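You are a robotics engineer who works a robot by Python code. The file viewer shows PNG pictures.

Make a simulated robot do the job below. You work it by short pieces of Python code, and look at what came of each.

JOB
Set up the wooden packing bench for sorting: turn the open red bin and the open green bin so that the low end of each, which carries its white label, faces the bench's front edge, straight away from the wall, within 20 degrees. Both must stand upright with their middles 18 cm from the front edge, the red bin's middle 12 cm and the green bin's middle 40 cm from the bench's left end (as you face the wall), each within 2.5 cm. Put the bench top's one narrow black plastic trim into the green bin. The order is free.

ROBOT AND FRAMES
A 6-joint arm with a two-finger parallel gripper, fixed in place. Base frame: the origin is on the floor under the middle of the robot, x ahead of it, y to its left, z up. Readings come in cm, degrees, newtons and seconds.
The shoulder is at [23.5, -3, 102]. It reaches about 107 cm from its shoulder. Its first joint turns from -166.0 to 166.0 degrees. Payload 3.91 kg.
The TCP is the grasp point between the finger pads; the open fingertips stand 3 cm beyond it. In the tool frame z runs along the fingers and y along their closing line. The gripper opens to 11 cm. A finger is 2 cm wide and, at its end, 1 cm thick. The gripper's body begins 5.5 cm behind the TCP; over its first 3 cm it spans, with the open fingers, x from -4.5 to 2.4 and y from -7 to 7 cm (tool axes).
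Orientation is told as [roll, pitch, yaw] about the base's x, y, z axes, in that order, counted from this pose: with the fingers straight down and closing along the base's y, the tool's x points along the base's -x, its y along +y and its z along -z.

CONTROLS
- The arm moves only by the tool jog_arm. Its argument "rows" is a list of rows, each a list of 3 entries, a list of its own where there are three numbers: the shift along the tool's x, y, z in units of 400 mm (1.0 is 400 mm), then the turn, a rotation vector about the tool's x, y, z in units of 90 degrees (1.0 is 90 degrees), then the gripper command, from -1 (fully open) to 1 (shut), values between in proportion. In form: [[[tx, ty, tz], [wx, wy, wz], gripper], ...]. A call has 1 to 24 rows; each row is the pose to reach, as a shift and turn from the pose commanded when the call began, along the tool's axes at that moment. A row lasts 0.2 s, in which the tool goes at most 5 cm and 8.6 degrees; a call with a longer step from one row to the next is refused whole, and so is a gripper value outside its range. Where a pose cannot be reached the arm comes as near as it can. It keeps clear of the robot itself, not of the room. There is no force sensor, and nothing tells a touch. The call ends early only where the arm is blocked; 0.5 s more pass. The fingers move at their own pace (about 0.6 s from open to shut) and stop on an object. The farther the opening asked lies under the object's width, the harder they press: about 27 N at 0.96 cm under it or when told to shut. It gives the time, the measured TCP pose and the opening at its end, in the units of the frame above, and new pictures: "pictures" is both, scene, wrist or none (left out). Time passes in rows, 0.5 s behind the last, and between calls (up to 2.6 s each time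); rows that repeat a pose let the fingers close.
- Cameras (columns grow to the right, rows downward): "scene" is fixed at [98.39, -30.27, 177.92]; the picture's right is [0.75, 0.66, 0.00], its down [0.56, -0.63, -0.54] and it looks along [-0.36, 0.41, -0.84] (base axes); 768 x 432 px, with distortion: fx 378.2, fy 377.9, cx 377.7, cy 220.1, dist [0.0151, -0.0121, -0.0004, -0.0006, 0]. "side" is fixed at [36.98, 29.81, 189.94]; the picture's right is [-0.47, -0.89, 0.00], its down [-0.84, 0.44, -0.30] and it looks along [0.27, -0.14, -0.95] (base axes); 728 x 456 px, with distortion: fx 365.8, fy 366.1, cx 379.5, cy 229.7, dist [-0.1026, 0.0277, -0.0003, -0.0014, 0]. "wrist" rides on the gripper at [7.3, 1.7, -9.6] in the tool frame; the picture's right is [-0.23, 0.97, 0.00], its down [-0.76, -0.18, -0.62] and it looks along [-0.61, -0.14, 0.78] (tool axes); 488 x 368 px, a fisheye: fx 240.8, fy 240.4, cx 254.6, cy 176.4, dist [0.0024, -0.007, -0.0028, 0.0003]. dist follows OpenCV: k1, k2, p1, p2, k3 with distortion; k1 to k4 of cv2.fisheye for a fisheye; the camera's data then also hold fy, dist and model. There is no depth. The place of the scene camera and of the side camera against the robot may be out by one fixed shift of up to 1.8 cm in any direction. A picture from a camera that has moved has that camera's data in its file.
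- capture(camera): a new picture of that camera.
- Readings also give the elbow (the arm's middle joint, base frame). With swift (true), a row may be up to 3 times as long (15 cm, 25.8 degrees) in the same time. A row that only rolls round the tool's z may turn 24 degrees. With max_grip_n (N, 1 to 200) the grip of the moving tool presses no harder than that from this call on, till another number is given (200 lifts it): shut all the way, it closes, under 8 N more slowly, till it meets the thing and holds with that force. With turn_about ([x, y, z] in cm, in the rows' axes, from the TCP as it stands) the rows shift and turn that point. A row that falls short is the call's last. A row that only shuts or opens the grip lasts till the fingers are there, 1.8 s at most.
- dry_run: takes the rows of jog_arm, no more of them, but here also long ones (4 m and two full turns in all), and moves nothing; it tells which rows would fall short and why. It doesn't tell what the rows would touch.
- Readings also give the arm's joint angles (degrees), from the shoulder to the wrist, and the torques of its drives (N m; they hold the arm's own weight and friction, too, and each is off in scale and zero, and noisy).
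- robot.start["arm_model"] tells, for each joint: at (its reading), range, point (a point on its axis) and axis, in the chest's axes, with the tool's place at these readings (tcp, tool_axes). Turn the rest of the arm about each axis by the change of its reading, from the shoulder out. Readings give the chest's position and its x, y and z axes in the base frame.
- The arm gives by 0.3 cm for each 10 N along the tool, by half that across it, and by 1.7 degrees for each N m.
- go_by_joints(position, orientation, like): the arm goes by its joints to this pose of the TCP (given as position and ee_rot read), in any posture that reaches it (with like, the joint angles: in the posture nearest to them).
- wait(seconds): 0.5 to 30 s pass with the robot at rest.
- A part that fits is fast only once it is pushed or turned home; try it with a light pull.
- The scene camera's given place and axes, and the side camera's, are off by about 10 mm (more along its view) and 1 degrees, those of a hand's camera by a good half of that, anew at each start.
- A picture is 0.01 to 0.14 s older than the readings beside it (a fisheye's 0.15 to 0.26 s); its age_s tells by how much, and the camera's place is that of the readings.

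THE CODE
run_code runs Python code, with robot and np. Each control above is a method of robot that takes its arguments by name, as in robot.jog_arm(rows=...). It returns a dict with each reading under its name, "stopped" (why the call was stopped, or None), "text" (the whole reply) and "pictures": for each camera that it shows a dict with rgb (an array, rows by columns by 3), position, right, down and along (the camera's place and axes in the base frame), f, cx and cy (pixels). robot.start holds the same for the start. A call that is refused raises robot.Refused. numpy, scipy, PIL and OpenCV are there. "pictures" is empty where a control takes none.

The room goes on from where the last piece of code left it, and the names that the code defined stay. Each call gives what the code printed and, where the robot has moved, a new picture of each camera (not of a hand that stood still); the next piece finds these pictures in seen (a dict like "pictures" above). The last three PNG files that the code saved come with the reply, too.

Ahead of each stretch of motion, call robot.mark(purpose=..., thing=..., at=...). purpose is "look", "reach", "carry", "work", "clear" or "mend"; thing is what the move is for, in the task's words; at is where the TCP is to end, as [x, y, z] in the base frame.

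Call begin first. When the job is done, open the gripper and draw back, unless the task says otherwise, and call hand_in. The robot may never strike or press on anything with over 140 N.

Request:
begin()

```text
The code runs in /workdir/runs/start0.
time_s: 0.0
position: [50.7, 1.5, 112.28]
ee_rot: [-0.1, 0.0, 0.0]
grip_width: 11.01
joint angles: [-9.3, -25.1, 0.0, 133.8, -0.1, 71.2, 9.3]
joint torques: [-0.01, -1.86, -0.23, -12.31, 0.04, 0.02, 0.01]
elbow: [9.28, -5.1, 142.76]
chest position: [23.55, 0.04, 101.99]
chest axes: [[1.0, -0.0002, -0.0001], [0.0002, 1.0, 0.0], [0.0001, 0.0, 1.0]]
at 0 s; pictures: scene, wrist, side
```

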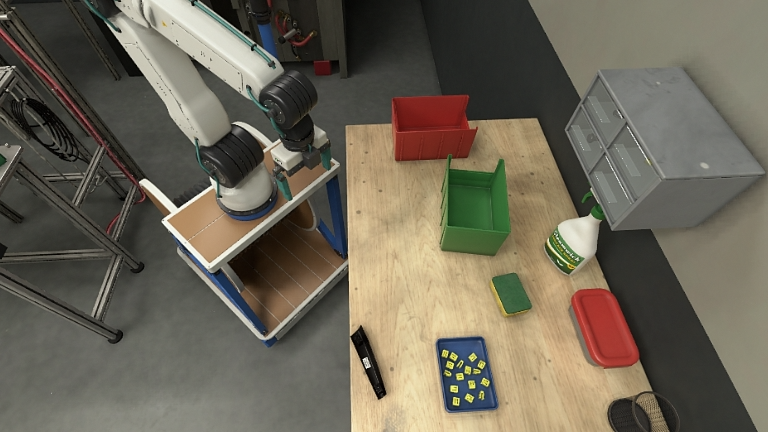

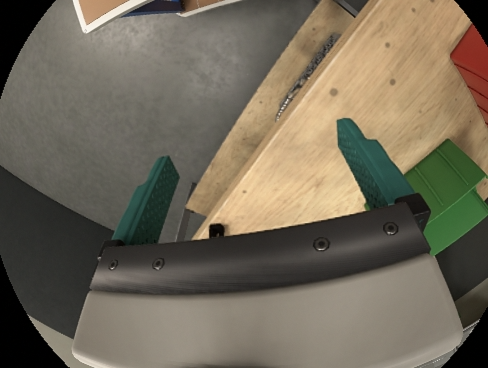

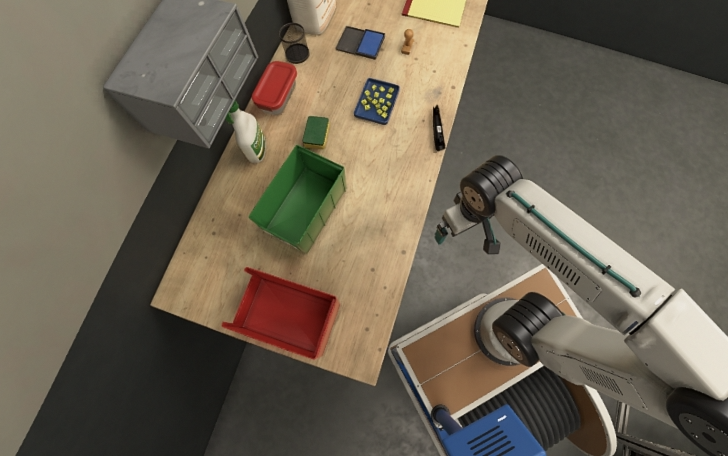

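```python
import cv2, numpy as np
from PIL import Image
S=robot.start
print(S.keys())
for k,v in S.items():
    if k not in('pictures','text'): print(k,v)
for c,p in S['pictures'].items():
    print(c,{k:(v if k!='rgb' else v.shape) for k,v in p.items()})
P0=S['pictures']
def crop(p,box,s,name,grid=True):
    img=p['rgb'] if isinstance(p,dict) else p
    x0,y0,x1,y1=box
    im=cv2.resize(np.ascontiguousarray(img[y0:y1,x0:x1]),None,fx=s,fy=s,interpolation=cv2.INTER_CUBIC)
    if grid:
        st=10 if s>=5 else 20
        for x in range((x0//st+1)*st,x1,st):
            X=int((x-x0+0.5)*s); cv2.line(im,(X,0),(X,8),(255,255,0),1); cv2.putText(im,str(x),(X-12,20),0,0.35,(255,255,0),1)
        for y in range((y0//st+1)*st,y1,st):
            Y=int((y-y0+0.5)*s); cv2.line(im,(0,Y),(8,Y),(255,255,0),1); cv2.putText(im,str(y),(10,Y+4),0,0.35,(255,255,0),1)
    Image.fromarray(im).save(name)
crop(P0['scene'],(330,80,560,280),5,'a.png')
crop(P0['side'],(140,130,420,400),4,'b.png')
crop(P0['scene'],(320,280,520,432),5,'c.png')
```

```text
dict_keys(['stopped', 'text', 'time_s', 'position', 'ee_rot', 'grip_width', 'joint angles', 'joint torques', 'elbow', 'chest position', 'chest axes', 'pictures', 'arm_model'])
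stopped None
time_s 0.0
position [50.7, 1.5, 112.28]
ee_rot [-0.1, 0.0, 0.0]
grip_width 11.01
joint angles [-9.3, -25.1, 0.0, 133.8, -0.1, 71.2, 9.3]
joint torques [-0.01, -1.86, -0.23, -12.31, 0.04, 0.02, 0.01]
elbow [9.28, -5.1, 142.76]
chest position [23.55, 0.04, 101.99]
chest axes [[1.0, -0.0002, -0.0001], [0.0002, 1.0, 0.0], [0.0001, 0.0, 1.0]]
arm_model {'at': [-9.28, -25.1, 0.0, 133.82, -0.09, 71.22, 9.34], 'range': [[-164.0, 164.0], [-84.0, 118.0], [0.0, 0.0], [2.0, 147.0], [-164.0, 164.0], [-115.0, 115.0], [-172.0, 172.0]], 'point': [[-0.01, -3.0, -14.99], [-0.01, -3.0, 0.01], [-5.41, -3.88, 11.69], [-14.31, -5.34, 40.7], [-0.14, -3.02, 40.21], [27.19, 1.45, 30.82], [27.2, 1.44, 23.82]], 'axis': [[0.0001, 0.0, -1.0], [-0.1613, 0.9869, 0.0], [0.0, 0.0, 0.0], [-0.1613, 0.9869, 0.0], [0.9347, 0.1528, -0.3209], [-0.1618, 0.9868, -0.0015], [0.0012, -0.0013, -1.0]], 'slides': [False, False, False, False, False, False, False], 'tcp': [27.22, 1.42, 10.32], 'tool_axes': [[-1.0, 0.0005, -0.0012], [0.0005, 1.0, -0.0013], [0.0012, -0.0013, -1.0]]}
scene {'position': array([ 98.39, -30.27, 177.92]), 'right': array([0.7475, 0.6643, 0.    ]), 'down': array([ 0.5571, -0.6268, -0.5447]), 'along': array([-0.3619,  0.4072, -0.8386]), 'f': 378.2, 'cx': 377.7, 'cy': 220.1, 'fy': 377.9, 'dist': array([ 0.0151, -0.0121, -0.0004, -0.0006,  0.    ]), 'model': 'radial', 'age_s': 0.11, 'rgb': (432, 768, 3)}
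wrist {'position': array([ 43.37,   3.13, 121.83]), 'right': array([ 2.287e-01,  9.735e-01, -5.000e-04]), 'down': array([ 0.7605, -0.1783,  0.6244]), 'along': array([ 0.6078, -0.1432, -0.7811]), 'f': 240.8, 'cx': 254.6, 'cy': 176.4, 'fy': 240.4, 'dist': array([ 0.0024, -0.007 , -0.0028,  0.0003]), 'model': 'fisheye', 'age_s': 0.215, 'rgb': (368, 488, 3)}
side {'position': array([ 36.98,  29.81, 189.94]), 'right': array([-0.4653, -0.8852,  0.    ]), 'down': array([-0.8442,  0.4437, -0.3008]), 'along': array([ 0.2663, -0.14  , -0.9537]), 'f': 365.8, 'cx': 379.5, 'cy': 229.7, 'fy': 366.1, 'dist': array([-0.1026,  0.0277, -0.0003, -0.0014,  0.    ]), 'model': 'radial', 'age_s': 0.126, 'rgb': (456, 728, 3)}
at 0 s; pictures: a.png, b.png, c.png
```

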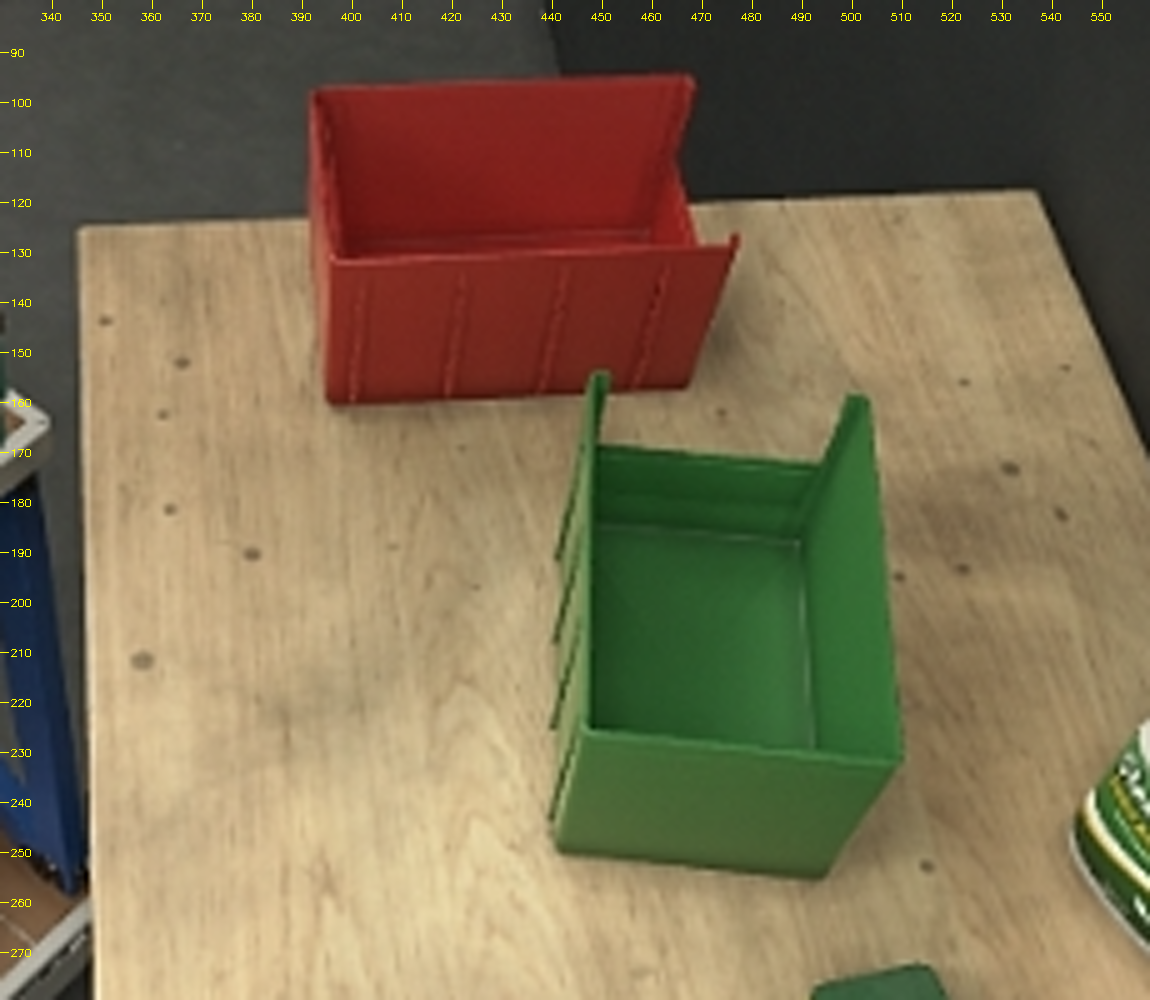

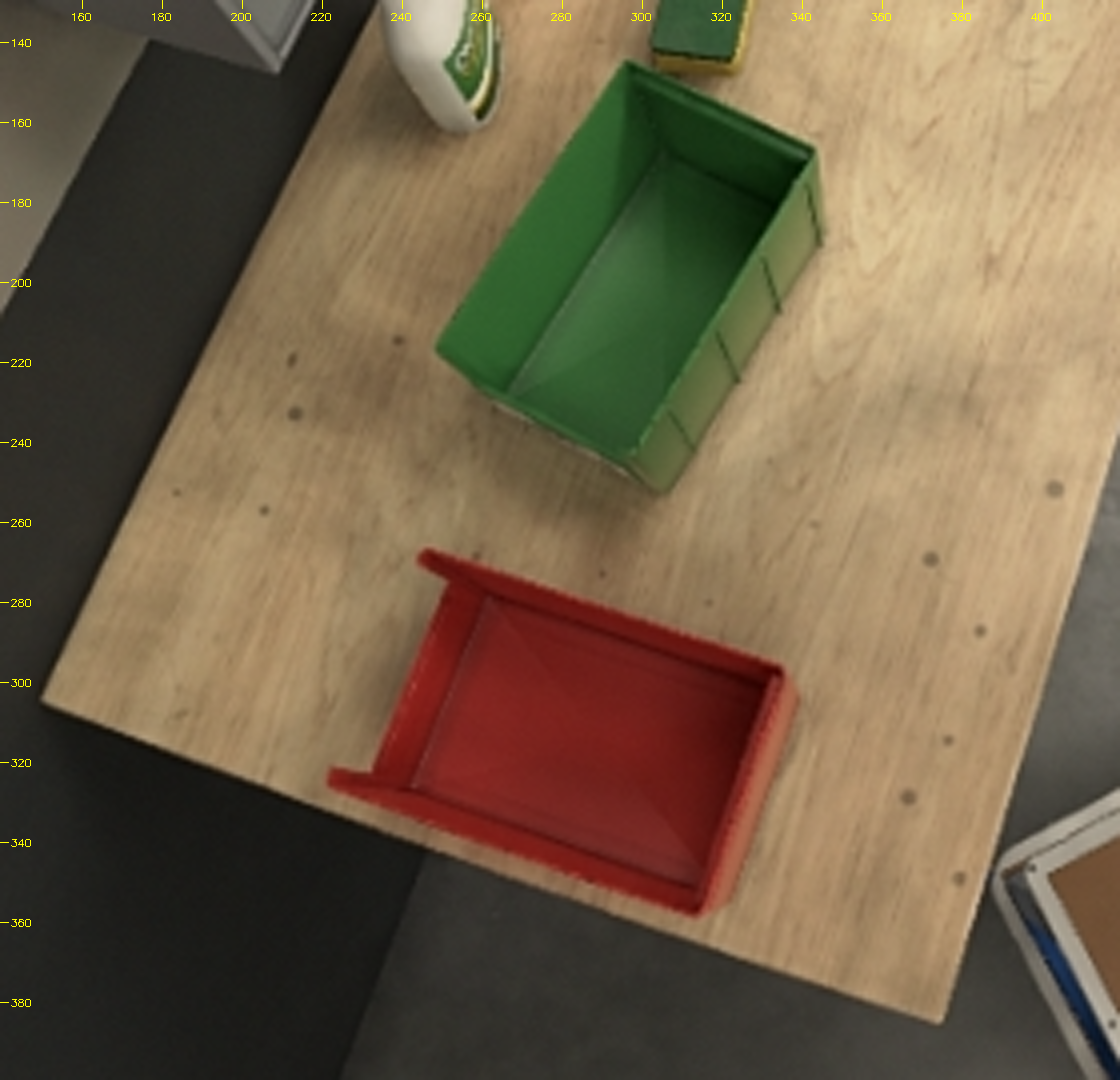

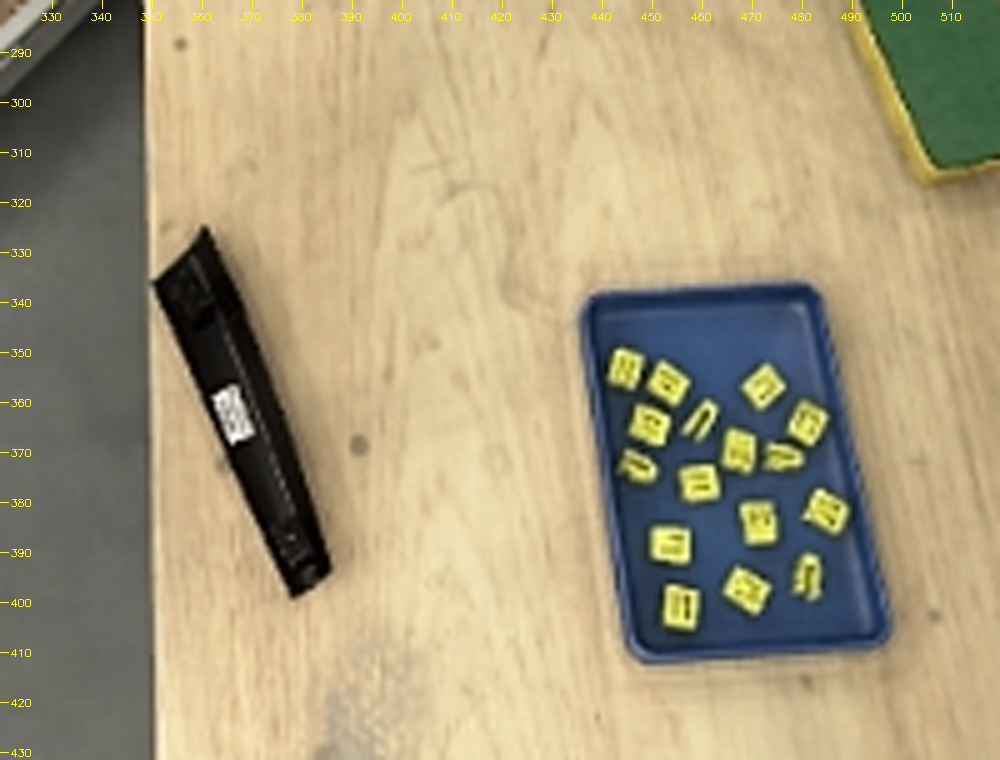

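```python
def Kof(p): return np.array([[p['f'],0,p['cx']],[0,p['fy'],p['cy']],[0,0,1.]])
def Rof(p): 
    R=np.array([p['right'],p['down'],p['along']],float); u,s,vt=np.linalg.svd(R); return u@vt
def ray(p,uv):
    a=np.array(uv,float).reshape(-1,1,2)
    if p['model']=='fisheye': n=cv2.fisheye.undistortPoints(a,Kof(p),np.array(p['dist'],float)).reshape(-1,2)
    else: n=cv2.undistortPointsIter(a,Kof(p),np.array(p['dist'],float),None,None,(3,50,1e-9)).reshape(-1,2)
    d=np.c_[n,np.ones(len(n))]@Rof(p); d/=np.linalg.norm(d,axis=1)[:,None]
    return d[0] if np.ndim(uv)==1 else d
def proj(p,X):
    Y=(np.array(X,float).reshape(-1,3)-p['position'])@Rof(p).T
    if p['model']=='fisheye':
        r=np.hypot(Y[:,0],Y[:,1]); th=np.arctan2(r,Y[:,2]); k=p['dist']
        td=th*(1+k[0]*th**2+k[1]*th**4+k[2]*th**6+k[3]*th**8)
        uv=np.c_[p['f']*td*Y[:,0]/r+p['cx'],p['fy']*td*Y[:,1]/r+p['cy']]
    else:
        uv=cv2.projectPoints(Y,np.zeros(3),np.zeros(3),Kof(p),np.array(p['dist'],float))[0].reshape(-1,2)
    return uv[0] if np.ndim(X)==1 else uv
def onz(p,uv,z):
    d=ray(p,uv); t=(z-p['position'][2])/d[...,2]
    return p['position']+d*np.asarray(t)[...,None]
def tri(obs):
    A=np.zeros((3,3));b=np.zeros(3)
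    for p,uv in obs:
        d=ray(p,uv);M=np.eye(3)-np.outer(d,d);A+=M;b+=M@p['position']
    X=np.linalg.solve(A,b)
    return X,[np.linalg.norm(np.cross(X-p['position'],ray(p,uv))) for p,uv in obs]
def c2(box,s,xy): return (box[0]+xy[0]/s-0.5, box[1]+xy[1]/s-0.5)
A=lambda x,y:c2((330,80),5,(x,y)); B=lambda x,y:c2((140,130),4,(x,y))
pairs={'FL':(A(78,228),B(943,1023)),'BL':(A(1037,189),B(40,702)),
'k1':(A(105,321),B(959,879)),'k2':(A(182,362),B(908,797)),'k3':(A(163,414),B(948,740)),'k4':(A(170,510),B(980,631)),'k5':(A(252,554),B(930,559)),'k6':(A(142,661),B(1055,489)),
'k7':(A(1010,468),B(295,413)),'k8':(A(964,382),B(264,510)),'k9':(A(1066,368),B(177,492)),'k10':(A(1061,514),B(292,359)),'k11':(A(962,569),B(398,341)),'k12':(A(721,412),B(602,574)),
'r_hi_far':(A(313,91),B(701,914)),'r_hi_near':(A(332,260),B(781,667)),'r_lo_far':(A(692,76),B(329,779)),'r_lo_near':(A(738,238),B(423,551)),
'g_hi_front':(A(585,731),B(816,149)),'g_hi_back':(A(902,764),B(628,61)),'g_lo_back':(A(862,396),B(437,349)),'g_lo_front':(A(597,373),B(632,458)),
'g_bot_hi_front':(A(556,850),B(822,240)),'r_bot_hi_near':(A(328,404),B(799,700))}
sc,sd,wr=P0['scene'],P0['side'],P0['wrist']
for k,(a,b) in pairs.items():
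    X,e=tri([(sc,a),(sd,b)]); print(k,X.round(1),np.round(e,2))
crop(wr,(0,0,488,368),2,'a.png')
crop(sd,(300,0,540,260),4,'b.png')
crop(sc,(200,60,370,260),5,'c.png')
```

```text
FL [27.5 34.8 89. ] [1.12 1.12]
BL [73.8 80.8 90. ] [1.71 1.71]
k1 [35.  29.6 89.4] [1.16 1.16]
k2 [41.3 30.2 89.7] [1.18 1.18]
k3 [43.4 26.1 89.8] [1.15 1.15]
k4 [48.9 20.8 89.8] [1.13 1.13]
k5 [54.8 21.5 90.1] [1.19 1.19]
k6 [55.3 11.5 90.2] [1.07 1.07]
k7 [84.9 57.  90.5] [1.66 1.66]
k8 [79.2 61.6 90.4] [1.68 1.68]
k9 [83.4 66.8 90.4] [1.69 1.69]
k10 [88.9 55.9 90.6] [1.64 1.64]
k11 [86.6 48.4 90.5] [1.6 1.6]
k12 [67.1 44.6 91.3] [2.64 2.64]
r_hi_far [ 40.2  43.6 102. ] [1.22 1.22]
r_hi_near [ 50.7  33.1 102.4] [1.37 1.37]
r_lo_far [ 56.9  59.8 102.6] [1.46 1.46]
r_lo_near [ 66.9  49.5 102.9] [1.44 1.44]
g_hi_front [ 80.   16.6 103.2] [1.27 1.27]
g_hi_back [ 91.9  25.  103.1] [1.26 1.26]
g_lo_back [ 78.5  43.9 103. ] [1.52 1.52]
g_lo_front [ 66.7  36.  102.4] [1.17 1.17]
g_bot_hi_front [79.8 17.6 90. ] [1.23 1.23]
r_bot_hi_near [50.4 33.8 89.6] [1.24 1.24]
at 0 s; pictures: a.png, b.png, c.png
```

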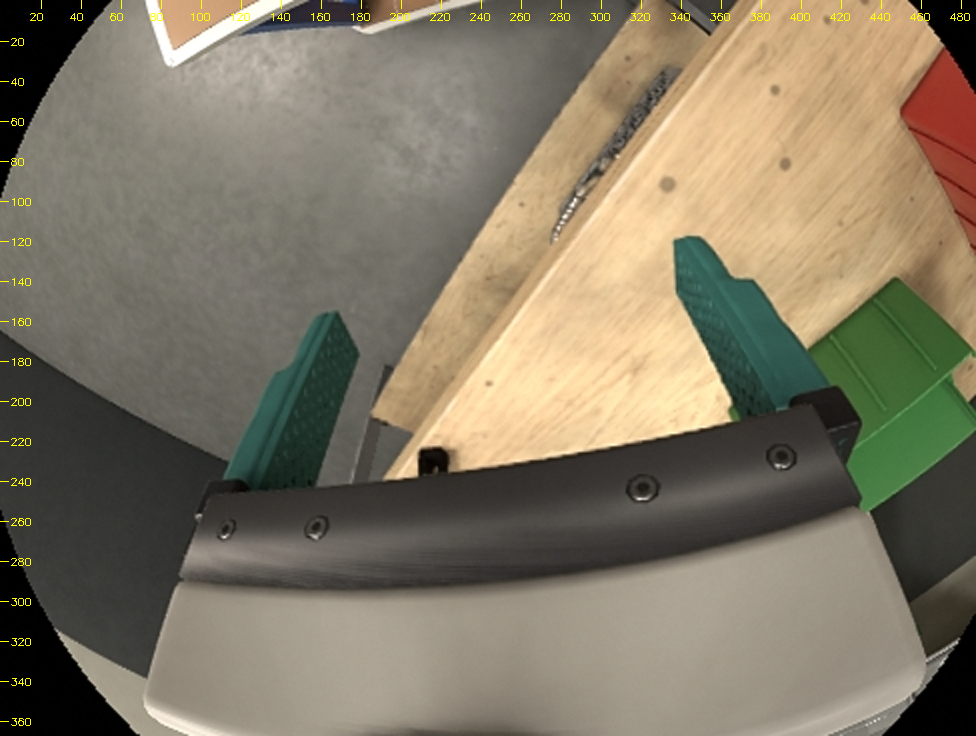

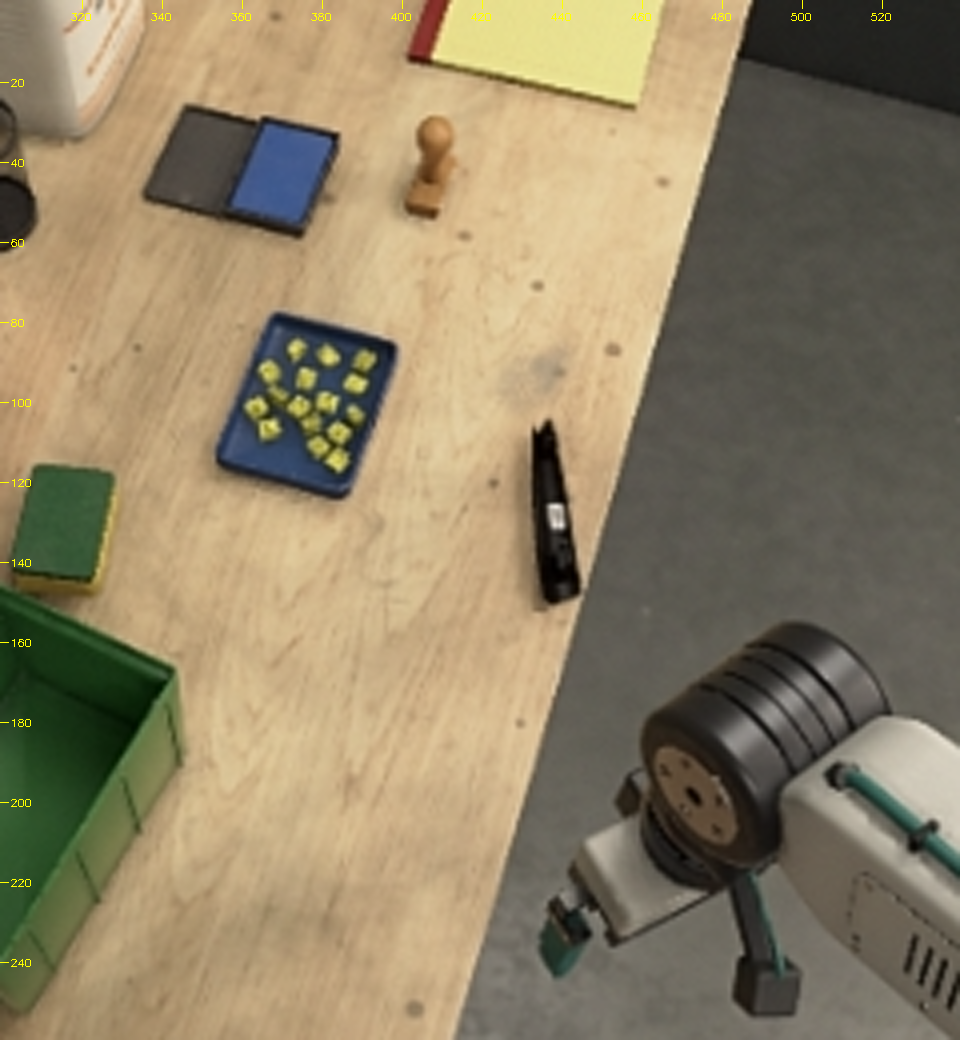

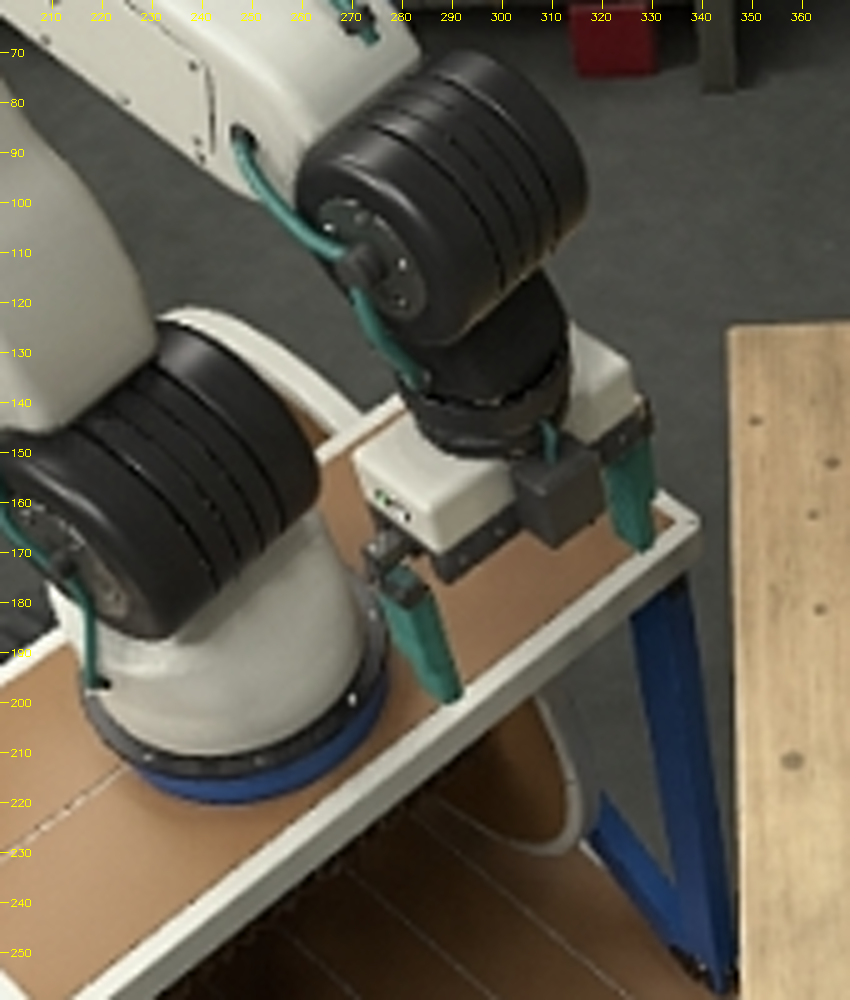

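```python
from scipy.spatial.transform import Rotation as Rot
from scipy.optimize import least_squares
def refine(p,uv,r=4):
    g=cv2.cvtColor(p['rgb'],cv2.COLOR_RGB2GRAY).astype(float)
    u,v=uv
    for _ in range(4):
        x,y=int(round(u)),int(round(v))
        w=g[max(y-r,0):y+r+1,max(x-r,0):x+r+1]
        ys,xs=np.mgrid[max(y-r,0):y+r+1,max(x-r,0):x+r+1]
        ys=ys[:w.shape[0],:w.shape[1]];xs=xs[:w.shape[0],:w.shape[1]]
        bg=np.percentile(w,70); d=np.clip(bg-w-0.3*(bg-w.min()),0,None)
        u,v=(d*xs).sum()/d.sum(),(d*ys).sum()/d.sum()
    return (u,v)
Cc=lambda x,y:c2((320,280),5,(x,y)); D=lambda x,y:c2((300,0),4,(x,y)); W=lambda x,y:c2((0,0),2,(x,y)); E=lambda x,y:c2((200,60),5,(x,y))
obs={}
for k,(a,b) in pairs.items():
    if k=='k12': continue
    obs[k]={'scene':a,'side':b}
obs['k13']={'scene':Cc(181,44),'side':D(520,723),'w0':W(489,383)}
obs['k14']={'scene':Cc(359,445),'side':D(493,483)}
obs['k15']={'scene':Cc(935,616),'side':D(137,348)}
obs['k4']['w0']=W(775,90);obs['k5']['w0']=W(785,164);obs['k6']['w0']=W(667,184);obs['k3']['w0']=W(828,20)
for k in obs:
    if k[0]=='k':
        for c in obs[k]:
            p={'scene':sc,'side':sd,'w0':wr}[c]
            n=refine(p,obs[k][c],4 if k in('k6','k5','k2','k7') or c=='w0' else 3); 
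            if np.hypot(*(np.array(n)-obs[k][c]))<1.5: obs[k][c]=n
            else: print('no',k,c,n,obs[k][c])
for k in ['k1','k2','k3','k4','k5','k6','k13','r_bot_hi_near','g_bot_hi_front','g_lo_front']:
    X,e=tri([(sc,obs[k]['scene']),(sd,obs[k]['side'])]); print(k,X.round(1),proj(wr,X).round(1),obs[k].get('w0'))
def Rtool(rpy):
    return Rot.from_euler('xyz',rpy,degrees=True).as_matrix()@np.diag([-1.,1,-1])
T0=Rtool(S['ee_rot']);p0=np.array(S['position'])
for s in(-1,1):
    X=p0+T0@np.array([0,6*s,3]); print(X,proj(sc,X),proj(sd,X),proj(wr,X))
print(T0.T@(wr['position']-p0), (Rof(wr)@T0).round(4))
crop(sd,(420,190,510,265),10,'a.png'); crop(sc,(265,130,340,210),10,'b.png')
```

```text
k1 [35.  29.6 89.4] [423.4 -44.5] None
k2 [41.2 30.2 89.5] [433.2  -7. ] None
k3 [43.4 26.2 89.6] [415.    3.9] (np.float64(413.20642201834863), np.float64(9.649847094801224))
k4 [48.9 20.8 89.9] [388.4  39.5] (np.float64(387.1369150779896), np.float64(44.60485268630849))
k5 [54.8 21.5 90. ] [394.   78.2] (np.float64(392.18396813542444), np.float64(81.53497635051033))
k6 [55.3 11.5 90.2] [333.3  88.7] (np.float64(333.4675843083276), np.float64(91.89525120440469))
k13 [70.7 -5.8 90.8] [240.6 193.6] (np.float64(243.96268656716418), np.float64(191.30597014925374))
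r_bot_hi_near [50.4 33.8 89.6] [451.8  49.4] None
g_bot_hi_front [79.8 17.6 90. ] [365.5 202.2] None
g_lo_front [ 66.7  36.  102.4] [490.7 174.9] None
[ 50.7         -4.50522685 109.29047654] [295.4395835 196.4456514] [481.35051796 218.8654301 ] [168.32587481 163.00767289]
[ 50.7          7.49475488 109.2695326 ] [333.38526477 166.25276294] [437.71705594 241.8338426 ] [352.01230638 126.44702076]
[ 7.33        1.61332963 -9.55283034] [[-0.2287  0.9735 -0.0012]
 [-0.7605 -0.1794 -0.6241]
 [-0.6078 -0.1418  0.7813]]
at 0 s; pictures: a.png, b.png
```

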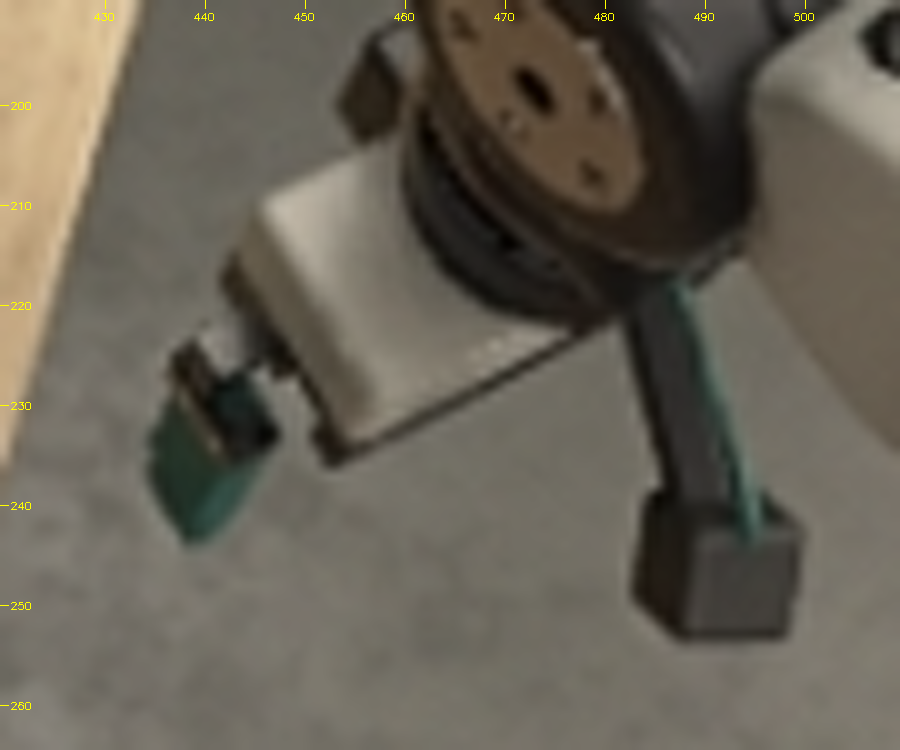

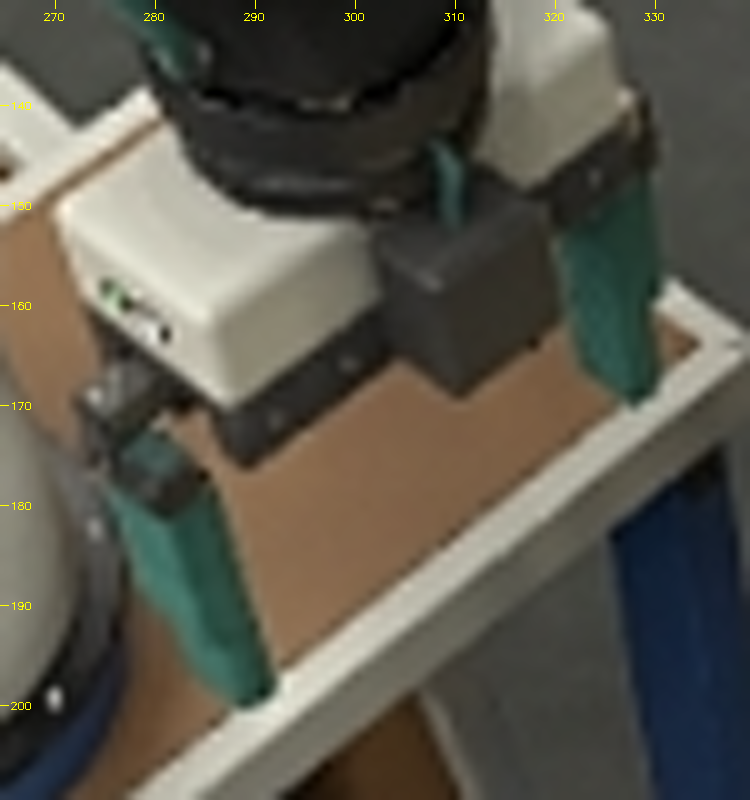

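```python
MOUNT_p=T0.T@(wr['position']-p0); MOUNT_R=Rof(wr)@T0
def adj(p,d):  # d: shift(3) in base, rotvec deg(3) in base
    q=dict(p); R=Rof(p)@Rot.from_rotvec(d[3:],degrees=True).as_matrix().T
    q['position']=np.array(p['position'])+d[:3]; q['right'],q['down'],q['along']=R; return q
def adjw(p,d): # d in camera frame
    q=dict(p); R0=Rof(p); R=Rot.from_rotvec(d[3:],degrees=True).as_matrix()@R0
    q['position']=np.array(p['position'])+R0.T@d[:3]; q['right'],q['down'],q['along']=R; return q
WV={'w0':wr}
known=[('scene',np.array([50.7,-4.5,109.28]),(288.0,197.5),1.2),('scene',np.array([50.7,7.5,109.28]),(326.5,167.8),1.2),('side',np.array([50.7,7.5,109.28]),(437.5,240.8),1.5)]
def ontable(k): return k[0]=='k' or k in('FL','BL') or 'bot' in k
def bundle(verbose=True):
    ks=list(obs)
    def cams(x):
        c={'scene':adj(sc,x[0:6]),'side':adj(sd,x[6:12])}
        for n,p in WV.items(): c[n]=adjw(p,x[12:18])
        return c
    c0=cams(np.zeros(22))
    X0=np.array([tri([(c0[c],uv) for c,uv in obs[k].items()])[0] for k in ks])
    def f(x):
        c=cams(x); zt=x[18]; sh=x[19:22]; X=x[22:].reshape(-1,3); r=[]
        r+=list((x[0:3]-sh)/0.7)+list(x[3:6]/0.7)+list((x[6:9]-sh)/0.7)+list(x[9:12]/0.7)+list(x[12:15]/0.4)+list(x[15:18]/0.4)+list(sh/0.9)
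        for n in c:
            idx=[i for i,k in enumerate(ks) if n in obs[k]]
            if not idx: continue
            uv=proj(c[n],X[idx]); o=np.array([obs[ks[i]][n] for i in idx]); sg=np.array([0.35 if ks[i][0]=='k' else 0.9 for i in idx])*(1.6 if n[0]=='w' else 1)
            r+=list(((uv-o)/sg[:,None]).ravel())
        for i,k in enumerate(ks):
            if ontable(k): r.append((X[i,2]-zt)/0.03)
        for n,Xk,uv,sg in known: r+=list((proj(c[n],Xk)-uv)/sg)
        return np.array(r)
    x0=np.r_[np.zeros(18),90,np.zeros(3),X0.ravel()]
    s=least_squares(f,x0,loss='soft_l1',f_scale=2)
    x=s.x; cov=np.linalg.inv(s.jac.T@s.jac); sg=np.sqrt(np.diag(cov))
    c=cams(x); X=dict(zip(ks,x[22:].reshape(-1,3)))
    print('cost',s.cost,'zt',x[18].round(2),'+-',sg[18].round(2)); print(x[:18].reshape(3,6).round(2))
    if verbose:
        for i,k in enumerate(ks): print(k,X[k].round(2),sg[22+3*i:25+3*i].round(2),{n:(proj(c[n],X[k])-uv).round(1).tolist() for n,uv in obs[k].items()})
        for n,Xk,uv,_ in known: print(n,(proj(c[n],Xk)-uv).round(1))
    return x,c,X
xb,CAM,PT=bundle()
```

```text
cost 175.4506647048645 zt 90.14 +- 0.43
[[ 0.83  0.98  0.19  0.09 -0.19 -0.13]
 [-0.18  0.27 -2.57 -0.57 -0.21  0.01]
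 [ 0.15  0.12 -0.68 -0.14 -0.06 -0.39]]
FL [28.74 34.66 90.14] [0.43 0.46 0.44] {'scene': [0.2, -0.3], 'side': [0.2, -0.1]}
BL [74.29 80.03 90.14] [0.57 0.93 0.44] {'scene': [-0.3, -0.1], 'side': [-0.2, -0.2]}
k1 [35.99 29.68 90.14] [0.33 0.37 0.44] {'scene': [0.1, -0.1], 'side': [0.1, -0.0]}
k2 [42.05 30.28 90.14] [0.3  0.37 0.44] {'scene': [0.0, -0.2], 'side': [0.1, -0.1]}
k3 [44.12 26.33 90.14] [0.27 0.33 0.44] {'scene': [-0.2, -0.0], 'side': [0.0, -0.1], 'w0': [0.3, 0.0]}
k4 [49.48 21.1  90.14] [0.25 0.28 0.44] {'scene': [0.1, -0.0], 'side': [0.0, -0.0], 'w0': [-0.0, -0.0]}
k5 [55.3  21.79 90.14] [0.25 0.29 0.44] {'scene': [-0.1, -0.0], 'side': [-0.1, -0.0], 'w0': [0.0, 0.1]}
k6 [55.73 12.05 90.14] [0.23 0.22 0.43] {'scene': [-0.0, 0.1], 'side': [-0.1, 0.0], 'w0': [-0.1, -0.1]}
k7 [85.2  56.83 90.14] [0.52 0.67 0.44] {'scene': [0.4, -0.4], 'side': [0.4, 0.0]}
k8 [79.6  61.33 90.14] [0.5  0.71 0.44] {'scene': [-0.0, 0.1], 'side': [-0.1, 0.0]}
k9 [83.75 66.52 90.14] [0.54 0.77 0.44] {'scene': [-0.0, 0.2], 'side': [-0.1, 0.1]}
k10 [89.2  55.81 90.14] [0.54 0.67 0.44] {'scene': [-0.1, 0.1], 'side': [-0.1, 0.0]}
k11 [86.82 48.39 90.15] [0.5  0.59 0.44] {'scene': [0.1, 0.4], 'side': [-0.0, 0.4]}
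r_hi_far [ 41.05  43.38 102.48] [0.37 0.52 0.53] {'scene': [-0.1, 0.0], 'side': [-0.1, -0.0]}
r_hi_near [ 51.25  33.34 102.53] [0.31 0.42 0.49] {'scene': [0.7, -0.1], 'side': [0.5, 0.2]}
r_lo_far [ 57.42  59.38 102.71] [0.42 0.69 0.53] {'scene': [-0.3, 0.1], 'side': [-0.2, -0.1]}
r_lo_near [ 67.28  49.46 102.81] [0.4  0.58 0.49] {'scene': [-0.2, 0.1], 'side': [-0.2, -0.1]}
g_hi_front [ 80.2   17.08 102.74] [0.39 0.35 0.46] {'scene': [0.1, -0.0], 'side': [0.1, 0.0]}
g_hi_back [ 92.2   25.39 102.57] [0.5  0.44 0.47] {'scene': [-0.5, 0.1], 'side': [-0.6, -0.3]}
g_lo_back [ 78.81  43.99 102.71] [0.45 0.55 0.48] {'scene': [0.1, -0.0], 'side': [0.1, 0.0]}
g_lo_front [ 67.02  36.13 102.3 ] [0.36 0.46 0.48] {'scene': [-0.8, 0.2], 'side': [-0.7, -0.3]}
g_bot_hi_front [80.07 17.87 90.14] [0.42 0.37 0.44] {'scene': [-0.2, -0.7], 'side': [-0.0, -0.8]}
r_bot_hi_near [51.   33.78 90.14] [0.33 0.44 0.44] {'scene': [-0.0, -0.3], 'side': [0.0, -0.2]}
k13 [70.99 -5.19 90.15] [0.29 0.23 0.44] {'scene': [-0.1, 0.2], 'side': [-0.3, 0.3], 'w0': [-0.1, 0.0]}
k14 [ 89.81 -13.73  90.15] [0.46 0.33 0.44] {'scene': [-0.2, 0.3], 'side': [-0.6, 0.5]}
k15 [112.3   -2.61  90.12] [0.7  0.41 0.44] {'scene': [0.3, -0.7], 'side': [24.6, -3.9]}
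scene [ 0.2 -0.3]
scene [-0.  -0.9]
side [ 0.1 -0.3]
at 0 s; pictures: none, as the robot has not moved
```

```python
del obs['k15']
xb,CAM,PT=bundle(False)
ZT=xb[18]
FL=PT['FL'];BL=PT['BL']
# front edge points
for c,uvs in (('scene',[A(94,990),Cc(147,10),Cc(156,750)]),('side',[B(1118,430),D(455,1035),D(750,5)])):
    print(c,onz(CAM[c],np.array(uvs),ZT).round(2))
v=(BL-FL)[:2]; print(np.linalg.norm(v),np.degrees(np.arctan2(v[1],v[0])))
for k in PT: print(k,PT[k].round(2))
```

```text
cost 11.875028080483672 zt 89.95 +- 0.43
[[ 1.01  0.5   0.1   0.41 -0.1  -0.15]
 [ 0.6  -0.09 -1.74 -0.19  0.43  0.2 ]
 [ 0.22  0.01 -0.79 -0.23 -0.15 -0.33]]
scene [[ 67.52  -4.13  89.95]
 [ 68.39  -4.82  89.95]
 [ 91.28 -28.06  89.95]]
side [[ 57.29   6.26  89.95]
 [ 52.72  10.64  89.95]
 [124.68 -61.49  89.95]]
64.88294432366978 45.05684631840798
FL [28.34 35.01 89.95]
BL [74.17 80.93 89.95]
k1 [35.68 29.98 89.95]
k2 [41.79 30.61 89.95]
k3 [43.89 26.62 89.95]
k4 [49.3  21.36 89.95]
k5 [55.15 22.06 89.95]
k6 [55.6  12.26 89.96]
k7 [85.15 57.45 89.95]
k8 [79.53 62.   89.95]
k9 [83.69 67.24 89.96]
k10 [89.18 56.42 89.95]
k11 [86.79 48.93 89.96]
r_hi_far [ 40.87  43.72 102.51]
r_hi_near [ 51.16  33.6  102.53]
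r_lo_far [ 57.31  59.89 102.75]
r_lo_near [ 67.23  49.88 102.81]
g_hi_front [ 80.23  17.3  102.57]
g_hi_back [ 92.27  25.7  102.33]
g_lo_back [ 78.82  44.38 102.64]
g_lo_front [ 67.    36.43 102.27]
g_bot_hi_front [80.03 18.17 89.95]
r_bot_hi_near [50.8  34.15 89.95]
k13 [70.96 -5.04 89.95]
k14 [ 89.82 -13.61  89.95]
at 0 s; pictures: none, as the robot has not moved
```

```python
def setframe(FL,ang):
    global O,U,V,RB
    O=np.array([FL[0],FL[1],0.]); a=np.radians(ang); V=np.array([np.cos(a),np.sin(a),0]); U=np.array([np.sin(a),-np.cos(a),0]); RB=np.array([U,V,[0,0,1]])
setframe(FL,45.0)
tob=lambda X:(np.array(X,float)-O)@RB.T
frb=lambda b:np.array(b,float)@RB+O
for k in PT:
    if k[0]!='k': print(k,tob(PT[k]).round(2))
print('shoulder',tob([23.5,-3,102]),'tcp',tob(p0))
def ortho(p,z,box,s,name=None):
    u0,v0,u1,v1=box
    us=np.arange(u0,u1,1/s);vs=np.arange(v1,v0,-1/s)
    uu,vv=np.meshgrid(us,vs); X=frb(np.c_[uu.ravel(),vv.ravel(),np.full(uu.size,z)])
    m=proj(p,X).astype(np.float32).reshape(*uu.shape,2)
    im=cv2.remap(p['rgb'],m[...,0],m[...,1],cv2.INTER_CUBIC)
    st=10 if u1-u0>50 else (5 if u1-u0>25 else 2)
    for u in range(int(np.ceil(u0/st))*st,int(u1)+1,st):
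        for v in range(int(np.ceil(v0/st))*st,int(v1)+1,st):
            cv2.drawMarker(im,(int(round((u-u0)*s)),int(round((v1-v)*s))),(0,255,255),cv2.MARKER_CROSS,5,1)
        cv2.putText(im,str(u),(int((u-u0)*s)-8,12),0,0.4,(0,255,255),1)
    for v in range(int(np.ceil(v0/st))*st,int(v1)+1,st): cv2.putText(im,str(v),(2,int((v1-v)*s)+4),0,0.4,(0,255,255),1)
    if name: Image.fromarray(im).save(name)
    return im
ortho(CAM['scene'],ZT,(-10,-10,110,75),9,'a.png');ortho(CAM['side'],ZT,(-10,-10,110,75),9,'b.png')
Image.fromarray(np.vstack([ortho(CAM[c],ZT+1,(58,-4,88,12),32) for c in('scene','side')])).save('c.png')
```

```text
FL [ 0.    0.   89.95]
BL [-6.000e-02  6.488e+01  8.995e+01]
r_hi_far [  2.69  15.02 102.51]
r_hi_near [ 17.14  15.14 102.53]
r_lo_far [  2.89  38.08 102.75]
r_lo_near [ 16.99  38.02 102.81]
g_hi_front [ 49.22  24.17 102.57]
g_hi_back [ 51.78  38.63 102.33]
g_lo_back [ 29.07  42.33 102.64]
g_lo_front [ 26.33  28.34 102.27]
g_bot_hi_front [48.46 24.64 89.95]
r_bot_hi_near [16.49 15.28 89.95]
shoulder [ 23.45319096 -30.29669984 102.        ] tcp [ 39.5045149   -7.88141488 112.28      ]
at 0 s; pictures: a.png, b.png, c.png
```

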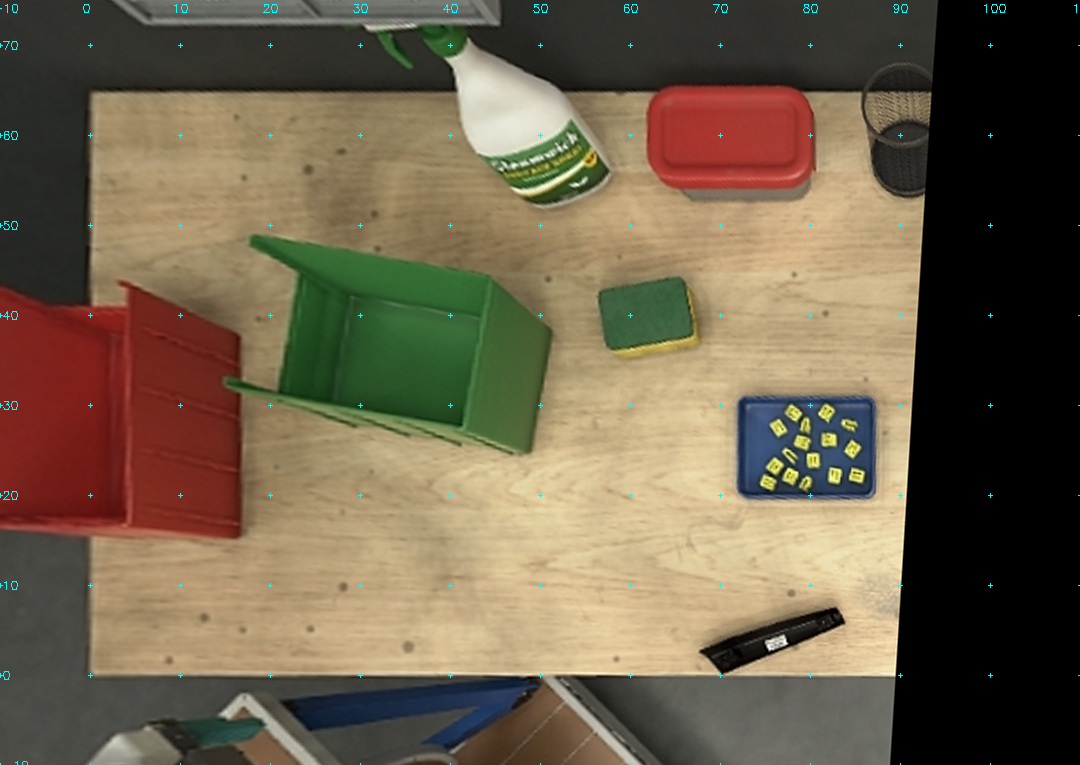

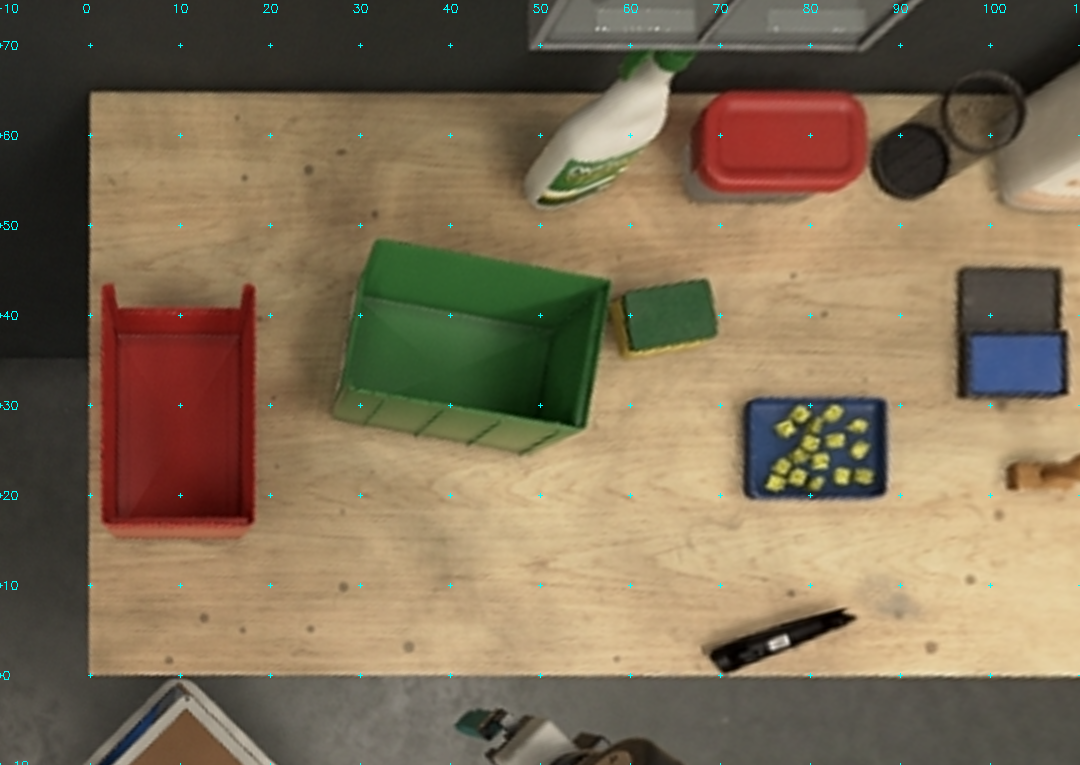

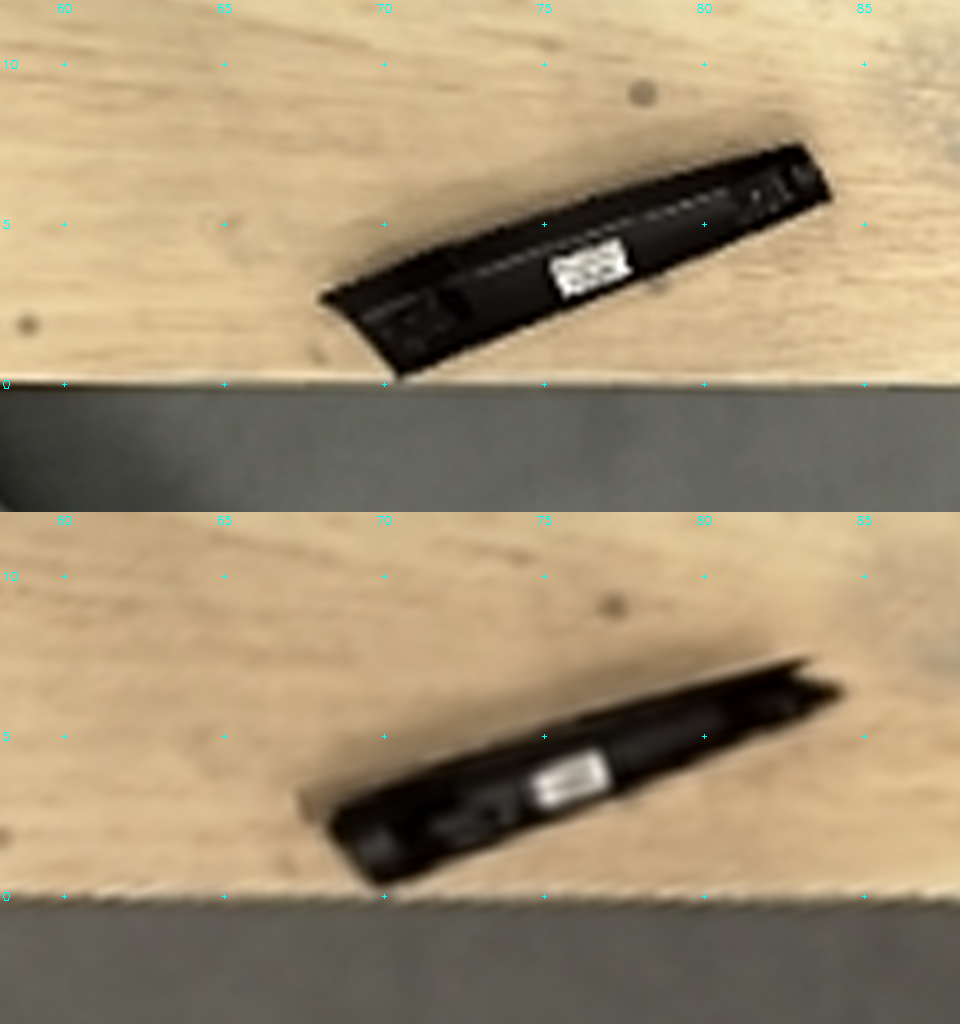

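```python
CMD={'p':np.array([50.7,1.5,112.28]),'yaw':0.0,'w':11.0}
gcmd=lambda w:float(np.clip(1-2*w/11,-1,1))
def mkrows(poses):
    R=Rtool([0,0,CMD['yaw']])
    return [[[float(a) for a in R.T@(np.array(p)-CMD['p'])/40],[0.,0.,float(-(y-CMD['yaw'])/90)],gcmd(w)] for p,y,w in poses]
from scipy.interpolate import PchipInterpolator
def timing(path,yaws,vmax=4.4,wmax=8.0,ramp=2.5,nmin=2):
    # path: dense Nx3; returns fractional indices with trapezoid speed
    d=np.maximum(np.linalg.norm(np.diff(path,axis=0),axis=1)/vmax,np.abs(np.diff(yaws))/wmax); s=np.r_[0,np.cumsum(d)]; L=s[-1]
    n=max(nmin,int(np.ceil(L+ramp-1)))
    t=np.arange(n)+0.5; v=np.minimum(1,np.minimum(t+0.25,n-t)/ramp)
    while v.sum()<L: 
        n+=1; t=np.arange(n)+0.5; v=np.minimum(1,np.minimum(t+0.25,n-t)/ramp)
    return np.interp(np.cumsum(v)/v.sum()*L,s,np.arange(len(s)))
def bez(ctrl,N=200):
    from math import comb
    c=np.array(ctrl,float);n=len(c)-1;t=np.linspace(0,1,N)[:,None]
    return sum(comb(n,i)*t**i*(1-t)**(n-i)*c[i] for i in range(n+1))
def sample(dense,**k): # dense cols: u,v,z,yaw,w (bench)
    idx=timing(dense[:,:3],dense[:,3],**k)
    q=np.array([np.interp(idx,np.arange(len(dense)),dense[:,j]) for j in range(5)]).T
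    return [(frb(r[:3]),r[3],r[4]) for r in q]
def here(): return np.r_[tob(CMD['p']),CMD['yaw'],CMD['w']]
def show(poses):
    for p,y,w in poses: print(tob(p).round(1),round(y,1),round(w,1))
LOG=[]
def go(poses,pictures=None,**k):
    a=dict(rows=mkrows(poses),**k)
    if pictures: a['pictures']=pictures
    r=robot.jog_arm(**a)
    if r['stopped']: print('STOPPED',r['text'])
    else: CMD.update(p=np.array(poses[-1][0]),yaw=poses[-1][1],w=poses[-1][2])
    print('t',r['time_s'],'pos',r['position'],'bench',tob(r['position']).round(2),'err',(np.array(r['position'])-CMD['p']).round(2),'rot',r['ee_rot'],'grip',r['grip_width'],'\n q',r['joint angles'],'tq',r['joint torques'])
    LOG.append(r); return r
plan=[((76.3,4,102),-25),((76.3,4,93.3),-25),((60,18,110),-40),((39,33.4,110),-54.8),((39,33.4,93.7),-54.8),((39,33.4,108),-54.8),((37.8,26.3,100.5),-54.8),((47,18,103),45),((47,18,109),45),((17,26.5,109),45),((17,26.5,100.5),45),((12,29,104),135),((5,18,103),225),((5,18,115),225)]
r=robot.dry_run(rows=mkrows([(frb(p),y,6) for p,y in plan])); print(r['text'])
# cabinet and bottle
print(tob(tri([(CAM['scene'],proj(CAM['scene'],frb([7,72.3,ZT]))),(CAM['side'],proj(CAM['side'],frb([49,69.7,ZT])))])[0]))
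Image.fromarray(np.vstack([np.hstack([ortho(CAM[c],102.55,(-2,10,58,48),10) for c in('scene','side')])])).save('a.png')
```

```text
every row is in reach
[ 37.20909608  49.30825096 119.84261255]
at 0 s; pictures: scene, wrist, side, a.png
```

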